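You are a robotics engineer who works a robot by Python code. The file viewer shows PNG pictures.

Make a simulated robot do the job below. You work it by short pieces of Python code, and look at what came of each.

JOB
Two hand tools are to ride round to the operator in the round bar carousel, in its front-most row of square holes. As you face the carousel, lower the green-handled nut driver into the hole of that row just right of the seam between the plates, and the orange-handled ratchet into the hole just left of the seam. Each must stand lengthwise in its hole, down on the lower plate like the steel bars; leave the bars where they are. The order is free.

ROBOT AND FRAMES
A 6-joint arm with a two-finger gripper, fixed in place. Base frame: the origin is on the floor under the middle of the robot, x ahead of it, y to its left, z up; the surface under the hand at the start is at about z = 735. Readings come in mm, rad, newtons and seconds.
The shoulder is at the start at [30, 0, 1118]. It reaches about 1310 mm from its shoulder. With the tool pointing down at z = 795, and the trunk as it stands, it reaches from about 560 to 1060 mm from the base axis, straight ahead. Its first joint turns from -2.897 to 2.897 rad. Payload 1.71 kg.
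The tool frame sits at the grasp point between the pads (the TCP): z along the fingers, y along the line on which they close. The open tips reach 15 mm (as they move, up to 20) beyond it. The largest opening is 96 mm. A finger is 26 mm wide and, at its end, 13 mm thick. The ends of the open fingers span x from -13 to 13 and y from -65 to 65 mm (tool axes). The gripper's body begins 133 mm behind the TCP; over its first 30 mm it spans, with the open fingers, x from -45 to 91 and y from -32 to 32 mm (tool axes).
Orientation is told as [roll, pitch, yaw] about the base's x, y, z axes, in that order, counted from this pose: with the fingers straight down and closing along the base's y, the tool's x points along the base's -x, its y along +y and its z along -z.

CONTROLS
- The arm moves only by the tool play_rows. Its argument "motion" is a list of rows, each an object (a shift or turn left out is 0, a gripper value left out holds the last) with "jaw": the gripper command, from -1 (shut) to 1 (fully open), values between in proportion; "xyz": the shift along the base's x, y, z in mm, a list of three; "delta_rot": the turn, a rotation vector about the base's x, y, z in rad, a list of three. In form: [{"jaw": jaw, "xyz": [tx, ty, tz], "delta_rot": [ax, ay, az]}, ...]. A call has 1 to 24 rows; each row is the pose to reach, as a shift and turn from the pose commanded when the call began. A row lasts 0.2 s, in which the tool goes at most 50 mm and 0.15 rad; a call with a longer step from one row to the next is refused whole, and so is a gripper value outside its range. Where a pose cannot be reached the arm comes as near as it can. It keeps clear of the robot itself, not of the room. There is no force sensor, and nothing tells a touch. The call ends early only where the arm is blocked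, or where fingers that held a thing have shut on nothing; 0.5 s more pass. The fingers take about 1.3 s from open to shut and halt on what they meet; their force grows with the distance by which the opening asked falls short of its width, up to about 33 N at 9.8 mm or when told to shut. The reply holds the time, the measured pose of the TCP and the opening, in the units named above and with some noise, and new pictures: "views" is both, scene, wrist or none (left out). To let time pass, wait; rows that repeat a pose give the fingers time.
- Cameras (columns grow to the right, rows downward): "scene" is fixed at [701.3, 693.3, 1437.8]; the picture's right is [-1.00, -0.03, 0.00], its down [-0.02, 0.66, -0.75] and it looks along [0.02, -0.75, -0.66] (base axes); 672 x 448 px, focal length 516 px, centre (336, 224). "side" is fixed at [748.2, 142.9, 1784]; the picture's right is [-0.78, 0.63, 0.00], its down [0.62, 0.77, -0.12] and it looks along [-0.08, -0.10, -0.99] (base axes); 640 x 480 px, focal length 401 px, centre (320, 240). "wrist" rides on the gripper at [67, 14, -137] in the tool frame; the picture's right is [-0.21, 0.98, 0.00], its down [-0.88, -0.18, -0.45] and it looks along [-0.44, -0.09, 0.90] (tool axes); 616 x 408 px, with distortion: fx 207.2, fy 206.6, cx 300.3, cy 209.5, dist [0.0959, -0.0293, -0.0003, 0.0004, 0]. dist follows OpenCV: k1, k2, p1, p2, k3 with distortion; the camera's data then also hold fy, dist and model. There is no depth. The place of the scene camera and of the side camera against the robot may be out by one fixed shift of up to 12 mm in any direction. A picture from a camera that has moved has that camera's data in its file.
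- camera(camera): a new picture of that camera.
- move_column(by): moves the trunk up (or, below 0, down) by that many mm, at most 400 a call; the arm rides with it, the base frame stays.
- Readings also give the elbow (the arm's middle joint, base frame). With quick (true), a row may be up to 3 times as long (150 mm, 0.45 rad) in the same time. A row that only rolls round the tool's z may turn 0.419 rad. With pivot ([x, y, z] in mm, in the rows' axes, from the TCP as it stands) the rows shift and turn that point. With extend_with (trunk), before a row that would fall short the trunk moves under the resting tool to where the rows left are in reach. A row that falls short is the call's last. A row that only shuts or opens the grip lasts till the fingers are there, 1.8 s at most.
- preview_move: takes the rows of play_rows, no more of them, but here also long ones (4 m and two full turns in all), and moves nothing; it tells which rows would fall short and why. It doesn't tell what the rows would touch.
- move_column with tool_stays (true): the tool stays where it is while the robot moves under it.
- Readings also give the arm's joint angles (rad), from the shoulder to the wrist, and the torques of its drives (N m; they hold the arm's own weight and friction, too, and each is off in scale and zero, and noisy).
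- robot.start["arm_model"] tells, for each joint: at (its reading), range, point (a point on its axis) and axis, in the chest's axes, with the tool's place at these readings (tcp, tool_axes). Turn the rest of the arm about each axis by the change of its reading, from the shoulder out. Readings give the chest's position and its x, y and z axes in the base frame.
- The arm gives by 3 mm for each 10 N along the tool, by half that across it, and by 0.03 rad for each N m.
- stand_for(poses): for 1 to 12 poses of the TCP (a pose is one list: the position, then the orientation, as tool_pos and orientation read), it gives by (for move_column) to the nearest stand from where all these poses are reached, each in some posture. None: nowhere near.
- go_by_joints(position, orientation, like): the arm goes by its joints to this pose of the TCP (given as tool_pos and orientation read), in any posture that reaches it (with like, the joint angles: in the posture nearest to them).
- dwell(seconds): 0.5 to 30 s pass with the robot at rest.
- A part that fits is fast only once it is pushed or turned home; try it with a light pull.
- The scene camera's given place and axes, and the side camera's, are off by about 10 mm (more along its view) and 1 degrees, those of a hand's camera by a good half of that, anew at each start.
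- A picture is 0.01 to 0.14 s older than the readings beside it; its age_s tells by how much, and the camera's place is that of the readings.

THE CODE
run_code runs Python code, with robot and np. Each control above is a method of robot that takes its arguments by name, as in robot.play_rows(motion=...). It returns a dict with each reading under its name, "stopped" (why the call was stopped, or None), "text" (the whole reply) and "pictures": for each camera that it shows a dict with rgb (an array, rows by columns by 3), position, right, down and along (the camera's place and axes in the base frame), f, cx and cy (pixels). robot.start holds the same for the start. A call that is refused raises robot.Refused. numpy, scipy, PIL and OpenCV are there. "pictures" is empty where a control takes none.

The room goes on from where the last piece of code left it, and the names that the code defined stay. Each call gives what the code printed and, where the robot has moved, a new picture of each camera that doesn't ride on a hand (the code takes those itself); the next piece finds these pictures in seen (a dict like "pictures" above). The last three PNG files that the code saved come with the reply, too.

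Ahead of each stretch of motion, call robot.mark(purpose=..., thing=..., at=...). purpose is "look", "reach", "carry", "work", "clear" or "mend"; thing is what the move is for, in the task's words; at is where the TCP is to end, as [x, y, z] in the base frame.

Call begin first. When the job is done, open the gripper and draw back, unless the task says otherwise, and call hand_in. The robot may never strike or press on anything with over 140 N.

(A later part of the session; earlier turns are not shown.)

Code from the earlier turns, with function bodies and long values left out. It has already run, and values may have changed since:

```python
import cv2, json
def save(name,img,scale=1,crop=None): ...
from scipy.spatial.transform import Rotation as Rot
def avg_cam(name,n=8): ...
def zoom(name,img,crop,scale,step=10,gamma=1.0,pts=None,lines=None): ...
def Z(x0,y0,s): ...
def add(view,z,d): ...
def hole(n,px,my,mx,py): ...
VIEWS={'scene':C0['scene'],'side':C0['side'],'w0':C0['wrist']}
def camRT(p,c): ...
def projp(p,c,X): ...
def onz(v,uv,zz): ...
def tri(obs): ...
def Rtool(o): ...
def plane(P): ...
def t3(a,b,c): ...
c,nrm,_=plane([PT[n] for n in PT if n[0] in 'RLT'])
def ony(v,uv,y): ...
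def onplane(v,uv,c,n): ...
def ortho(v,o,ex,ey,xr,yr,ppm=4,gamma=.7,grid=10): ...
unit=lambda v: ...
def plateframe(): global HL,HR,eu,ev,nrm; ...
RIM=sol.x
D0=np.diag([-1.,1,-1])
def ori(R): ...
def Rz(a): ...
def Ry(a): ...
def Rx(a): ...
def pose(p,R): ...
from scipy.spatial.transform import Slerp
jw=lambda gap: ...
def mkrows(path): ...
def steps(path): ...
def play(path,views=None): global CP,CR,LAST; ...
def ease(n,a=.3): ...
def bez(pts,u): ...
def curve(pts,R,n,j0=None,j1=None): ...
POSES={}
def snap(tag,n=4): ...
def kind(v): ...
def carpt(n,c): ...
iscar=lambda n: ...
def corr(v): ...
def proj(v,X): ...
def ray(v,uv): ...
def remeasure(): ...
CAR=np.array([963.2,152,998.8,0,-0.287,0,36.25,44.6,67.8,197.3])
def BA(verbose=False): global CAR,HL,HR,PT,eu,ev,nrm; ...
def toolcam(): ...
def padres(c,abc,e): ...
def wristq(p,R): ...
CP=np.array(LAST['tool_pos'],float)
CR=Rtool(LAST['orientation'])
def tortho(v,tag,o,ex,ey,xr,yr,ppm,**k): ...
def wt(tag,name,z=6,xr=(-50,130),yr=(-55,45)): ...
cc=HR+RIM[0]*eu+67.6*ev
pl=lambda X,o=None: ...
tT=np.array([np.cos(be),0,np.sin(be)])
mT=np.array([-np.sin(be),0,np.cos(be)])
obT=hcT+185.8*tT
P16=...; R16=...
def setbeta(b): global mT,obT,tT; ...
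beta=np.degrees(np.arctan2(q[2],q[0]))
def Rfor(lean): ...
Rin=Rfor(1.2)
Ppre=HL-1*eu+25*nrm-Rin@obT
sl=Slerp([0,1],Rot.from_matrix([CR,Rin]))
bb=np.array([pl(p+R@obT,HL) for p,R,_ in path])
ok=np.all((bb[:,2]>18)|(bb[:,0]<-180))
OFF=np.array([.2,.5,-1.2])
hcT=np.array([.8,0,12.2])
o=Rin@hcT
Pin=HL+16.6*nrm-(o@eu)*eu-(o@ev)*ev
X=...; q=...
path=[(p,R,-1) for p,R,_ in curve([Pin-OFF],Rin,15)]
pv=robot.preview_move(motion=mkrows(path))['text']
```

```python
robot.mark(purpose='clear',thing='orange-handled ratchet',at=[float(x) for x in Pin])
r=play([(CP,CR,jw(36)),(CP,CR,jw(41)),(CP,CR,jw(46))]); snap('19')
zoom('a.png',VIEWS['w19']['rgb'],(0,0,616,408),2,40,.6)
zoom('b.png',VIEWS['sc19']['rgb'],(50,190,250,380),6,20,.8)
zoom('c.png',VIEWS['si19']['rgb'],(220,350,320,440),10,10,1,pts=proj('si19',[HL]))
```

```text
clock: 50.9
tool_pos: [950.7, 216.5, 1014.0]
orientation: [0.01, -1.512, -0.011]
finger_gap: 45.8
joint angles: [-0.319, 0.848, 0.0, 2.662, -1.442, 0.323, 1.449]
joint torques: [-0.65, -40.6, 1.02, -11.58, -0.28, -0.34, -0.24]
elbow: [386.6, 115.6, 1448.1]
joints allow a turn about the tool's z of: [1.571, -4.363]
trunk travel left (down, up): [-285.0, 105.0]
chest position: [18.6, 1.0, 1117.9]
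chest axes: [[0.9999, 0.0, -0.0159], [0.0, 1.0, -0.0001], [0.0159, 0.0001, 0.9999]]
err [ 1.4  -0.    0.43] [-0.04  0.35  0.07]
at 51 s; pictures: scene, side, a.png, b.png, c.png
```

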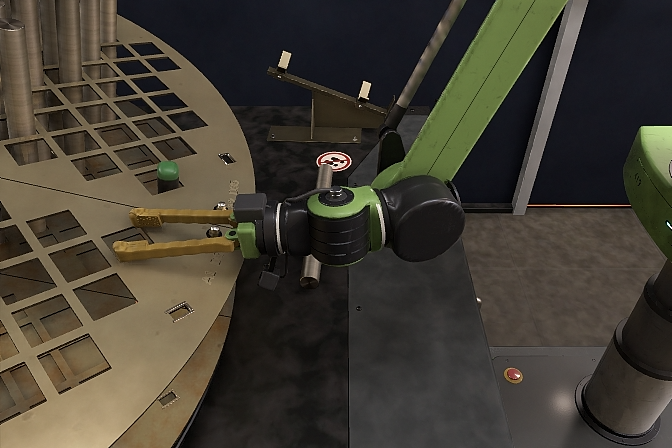

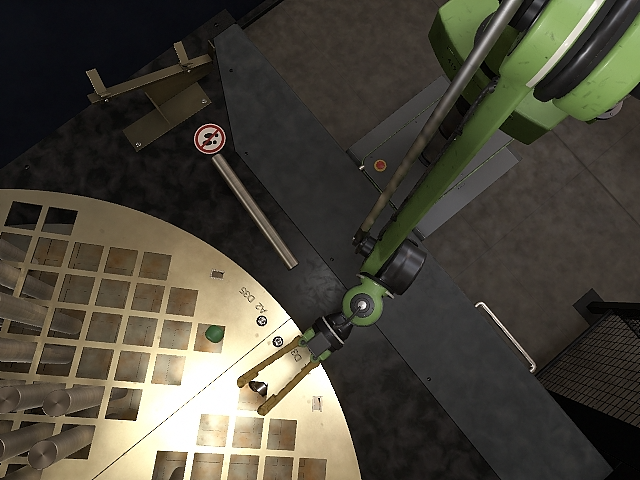

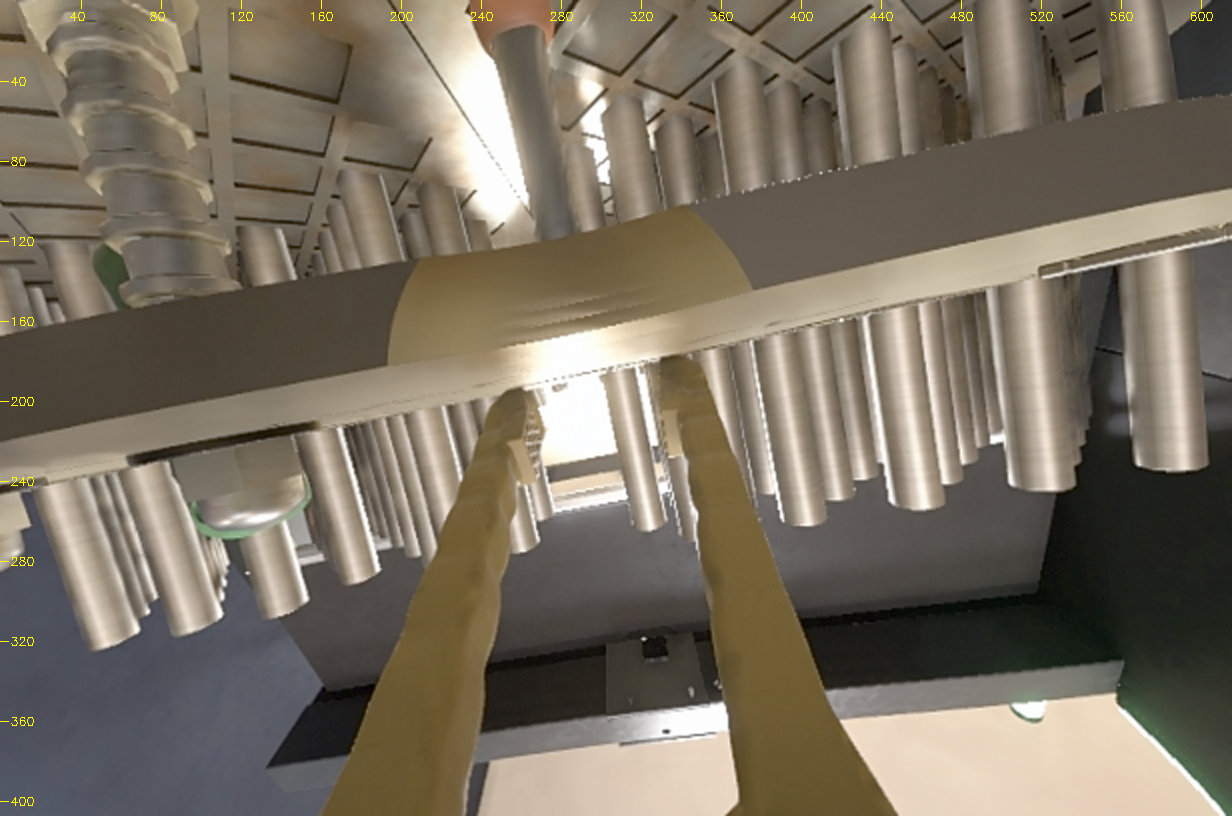

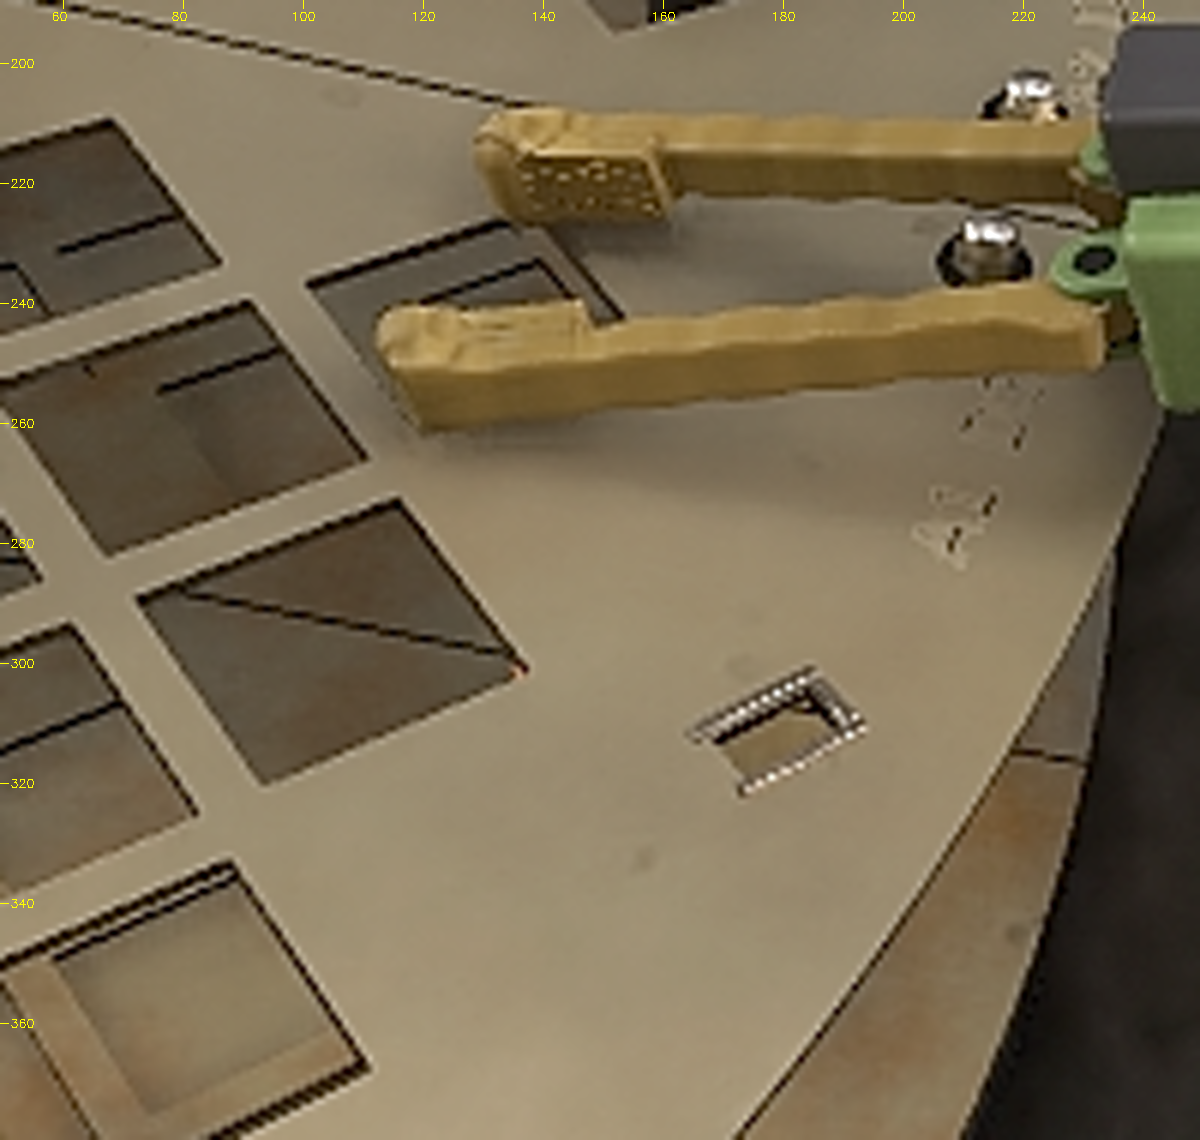

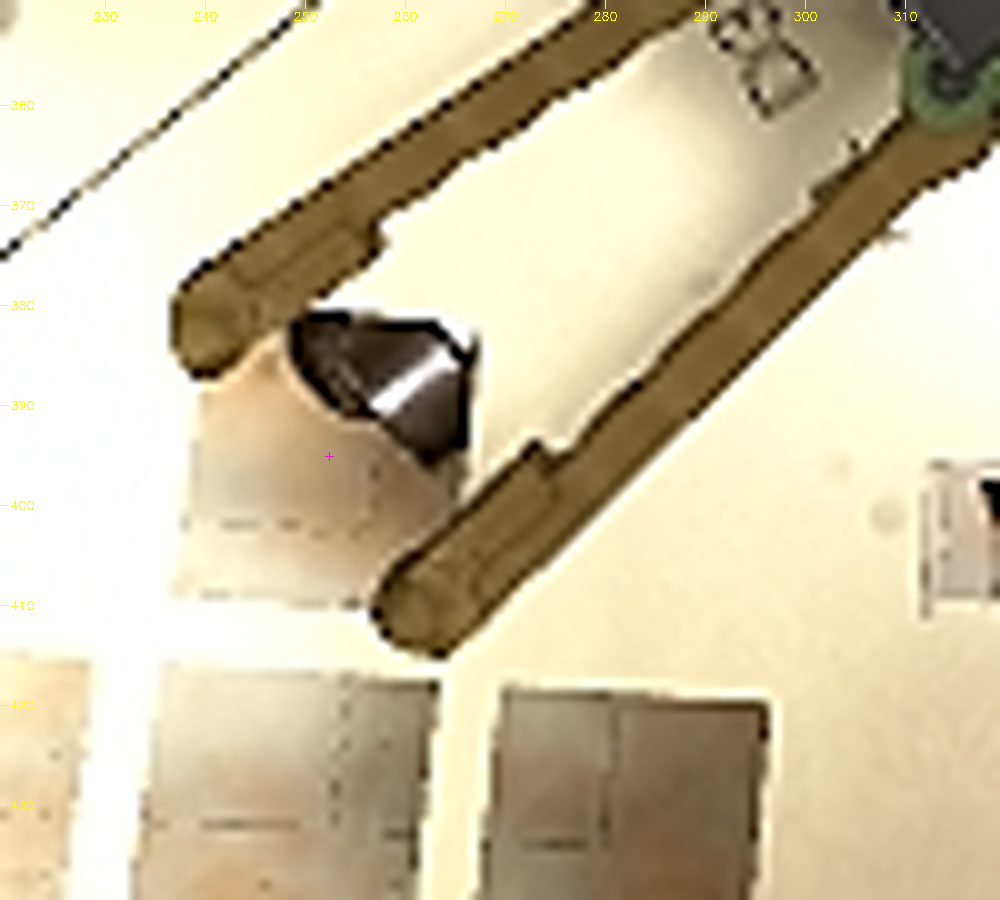

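```python
zt=CR[:,2]; Rend=Ry(-50)@D0; Pend=np.array([735,145,990.])
sl=Slerp([0,1],Rot.from_matrix([CR,Rend]))
c0=CP+5*nrm-2*zt
path=[(c0,CR,jw(46))]
for u in ease(14,.3):
    p=bez([c0,c0-90*zt+[0,0,14],(775,190,1015),Pend],u)
    path.append((p,sl(min(1,np.sin(u*np.pi/2)*.5+.5*u)).as_matrix(),jw(46+50*min(1,u*1.3))))
for p,R,j in path[::2]: print(p,pl(p+19*R[:,2]+9*R[:,0],HL),wristq(p,R))
pv=robot.preview_move(motion=mkrows(path))['text']; print([a.max() for a in steps(path)],pv)
hh=np.array([pl(p+19*R[:,2]+9*R[:,0],HL) for p,R,_ in path]); ok=np.all((hh[:,2]>24)|(hh[:,0]>-70)|(hh[:,0]<-170)); print(ok)
if pv.startswith('every') and ok:
    robot.mark(purpose='clear',thing='orange-handled ratchet',at=[float(x) for x in Pend])
    r=play(path); snap('20',8)
    lines=[proj('w20',[carpt(f'p{h}_'+k,CAR) for k in ['px','py','mx','my','px']]) for h in 'RL']
    zoom('a.png',VIEWS['w20']['rgb'],(200,110,400,290),6,20,.7,pts=np.vstack(lines))
    zoom('b.png',VIEWS['sc20']['rgb'],(60,140,240,330),6,20,.8)
    zoom('c.png',VIEWS['si20']['rgb'],(180,305,300,425),9,10,1)
```

```text
[ 945.9   216.5  1018.47] [ 1.97 -0.5   8.7 ] [ 695.65 1031.75  -80.42   18.46]
[ 932.87  216.34 1020.92] [-10.47  -0.69  14.11] [ 683.91 1044.32  -73.63   19.24]
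[ 894.74  213.63 1025.04] [-47.85  -3.47  27.14] [ 651.23 1078.17  -56.72   22.6 ]
[ 844.83  204.5  1023.79] [-98.89 -12.72  38.17] [ 611.81 1114.92  -40.74   28.5 ]
[ 800.22  189.49 1016.12] [-146.51  -27.84   42.15] [ 578.73 1138.85  -30.35   34.36]
[ 762.74  169.1  1003.98] [-188.1   -48.33   40.35] [ 551.   1150.5   -23.14   39.22]
[741.12 151.43 993.62] [-212.97  -66.07   36.22] [ 534.04 1152.37  -19.15   41.83]
[735. 145. 990.] [-220.19  -72.51   34.41] [ 528.94 1151.98  -17.98   42.51]
[np.float64(25.745892477150228), np.float64(0.08043269254389875)] every row is in reach
True
clock: 54.3
tool_pos: [735.3, 144.6, 989.3]
orientation: [0.007, -0.876, 0.0]
finger_gap: 95.8
joint angles: [-0.281, 0.431, 0.0, 2.677, -0.323, 0.724, 0.426]
joint torques: [-1.27, -28.49, 1.11, -11.3, -0.13, -1.01, -0.22]
elbow: [229.6, 56.2, 1573.1]
joints allow a turn about the tool's z of: [2.618, -3.316]
trunk travel left (down, up): [-285.0, 105.0]
chest position: [18.4, 0.8, 1117.9]
chest axes: [[0.9999, 0.0, -0.0157], [0.0, 1.0, 0.0001], [0.0157, -0.0001, 0.9999]]
err [ 0.3 -0.4 -0.7] [ 0.26 -0.19  0.31]
at 54 s; pictures: scene, side, a.png, b.png, c.png
```

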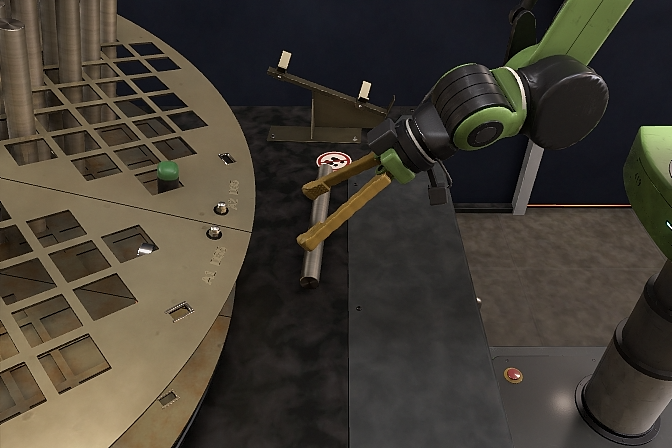

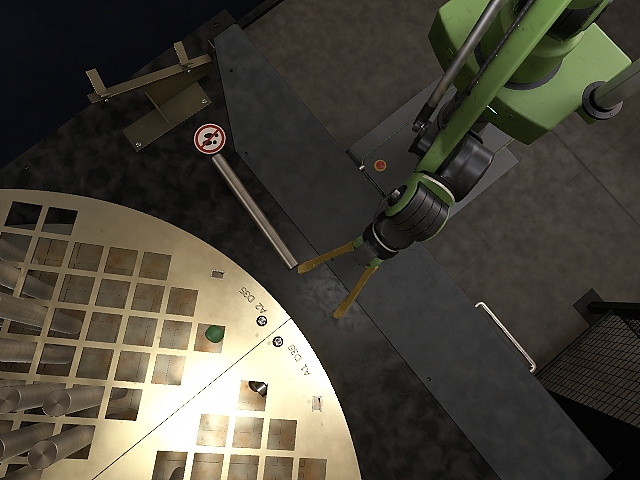

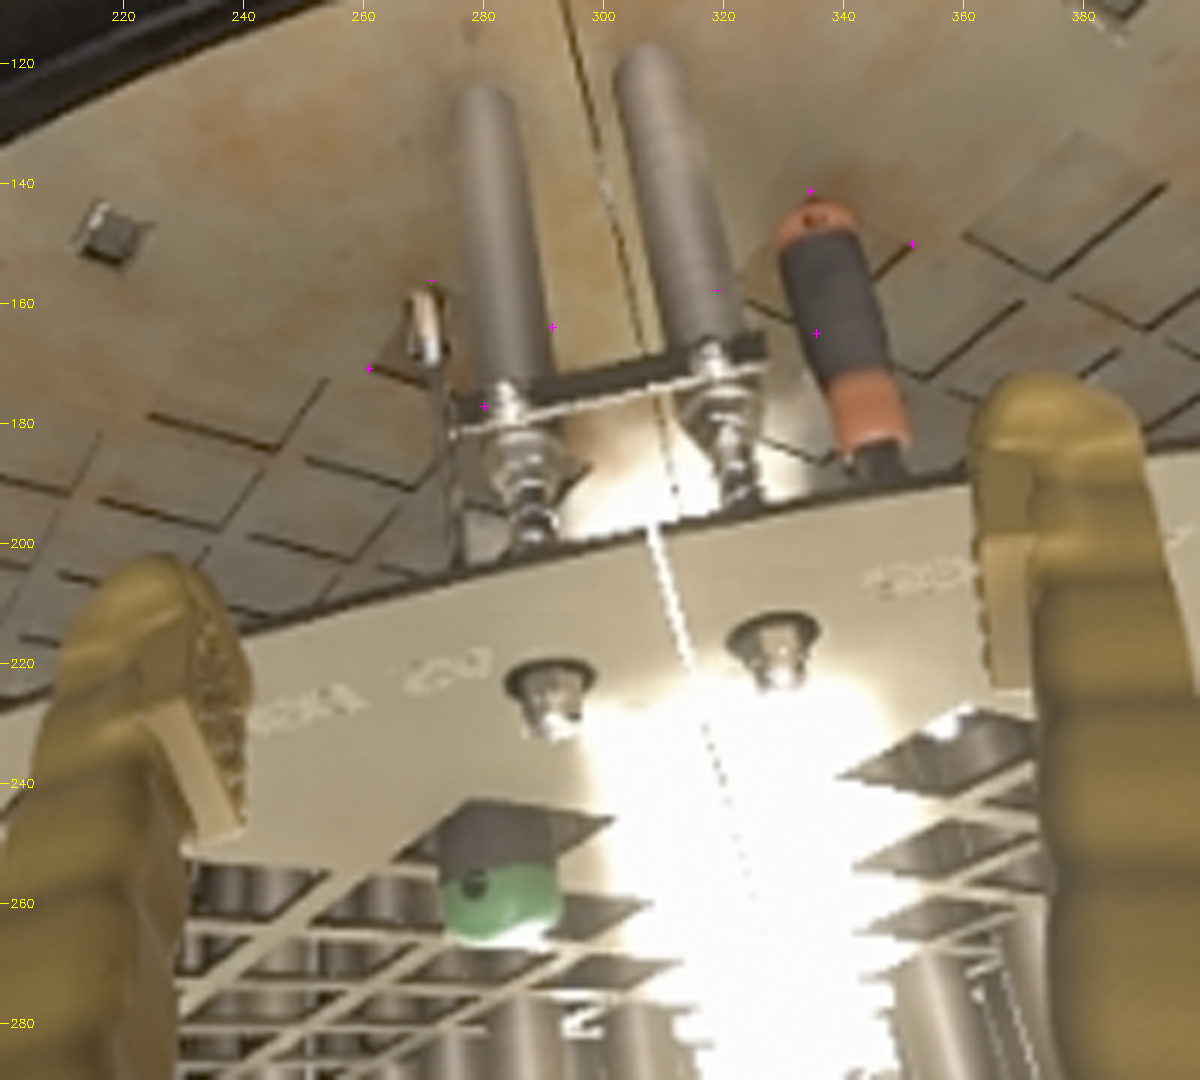

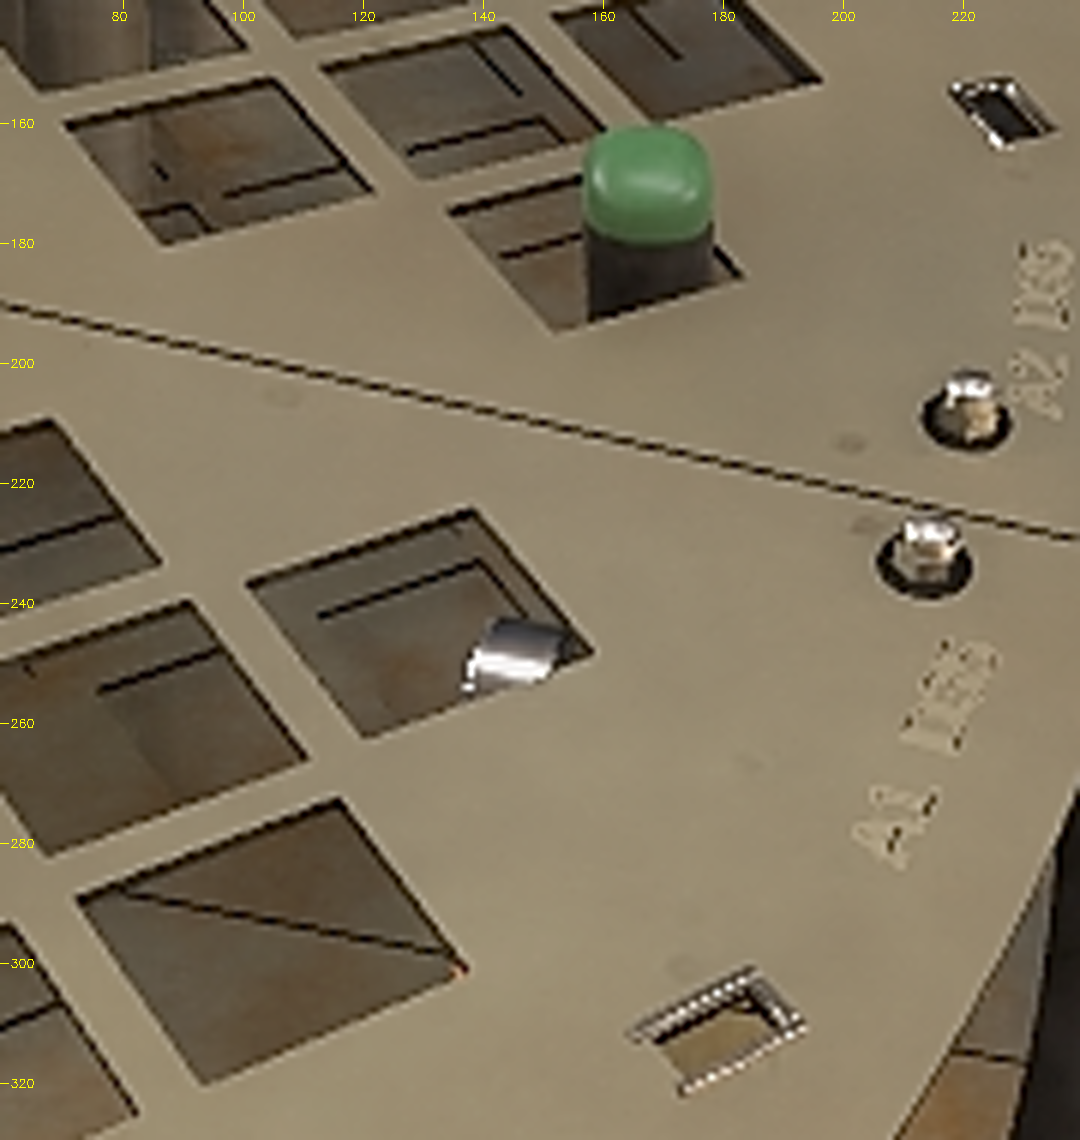

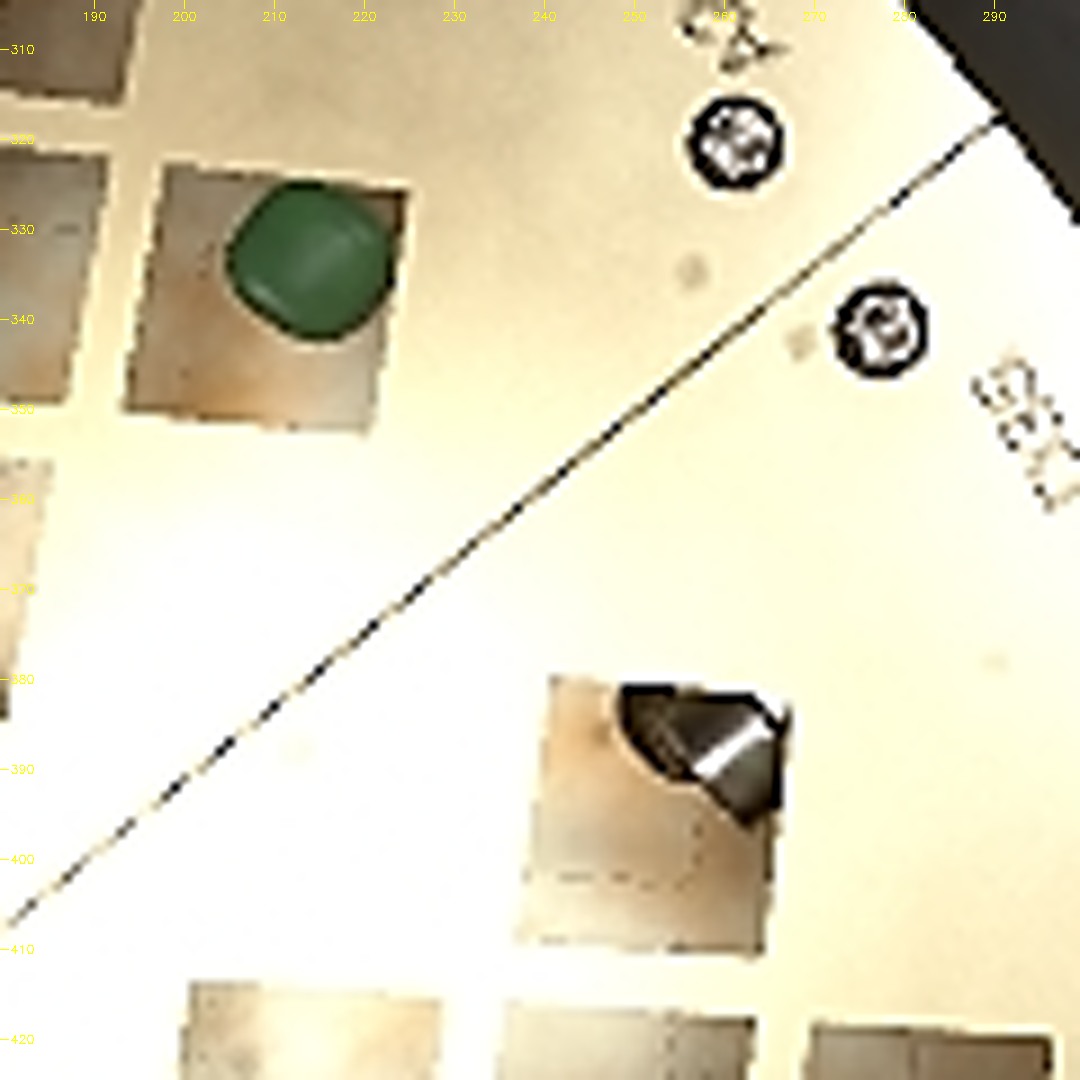

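```python
zw=Z(200,110,6)
top,rr=tri([('sc20',np.array(Z(60,140,6)(518,642))),('si20',np.array(Z(180,305,9)(735,755))),('w20',np.array(zw(953,728)))]); print('ratchet top',pl(top,HL),rr)
bt=onplane('w20',zw(818,240),HL-187*nrm,nrm); print('ratchet butt',pl(bt,HL),'lean',np.degrees(np.arccos(unit(top-bt)@nrm)))
gt2,rr=tri([('sc20',np.array(Z(60,140,6)(647,160))),('si20',np.array(Z(180,305,9)(311,260)))]); print('driver top',pl(gt2))
tp=onplane('w20',zw(423,306),HR-199.5*nrm,nrm); print('driver tip',pl(tp),'lean',np.degrees(np.arccos(unit(gt2-tp)@nrm)))
def shift(a,b,box):
    x0,y0,x1,y1=box; g=lambda v:cv2.cvtColor(VIEWS[v]['rgb'][y0:y1,x0:x1],cv2.COLOR_RGB2GRAY).astype(np.float32)
    c,w=cv2.findTransformECC(g(a),g(b),np.eye(2,3,dtype=np.float32),cv2.MOTION_TRANSLATION,(3,100,1e-6),None,3); return round(c,3),w[:,2]
print('ratchet',shift('si19','si20',(251,380,269,398)))
print('bars',shift('side','si20',(0,230,100,480)),shift('scene','sc20',(0,0,120,165)),'loose bar',shift('side','si20',(205,150,285,245)))
```

```text
ratchet top [-19.56  -0.18  -0.8 ] [array([-0.1, -0.4]), array([-0.5, -0.6]), array([ 1. , -0.4])]
ratchet butt [ -22.63    0.34 -187.  ] lean 0.9586602822725212
driver top [-10.42   1.29  29.73]
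driver tip [ -21.84   -7.21 -199.5 ] lean 3.5536126728452166
ratchet (0.99, array([ 0.05, -0.05], dtype=float32))
bars (0.999, array([ 0.  , -0.01], dtype=float32)) (0.997, array([ 0.02, -0.01], dtype=float32)) loose bar (0.998, array([-0.  ,  0.03], dtype=float32))
at 54 s; pictures: none, as the robot has not moved
```

Request:
hand_in()

```text
Handed in.
```

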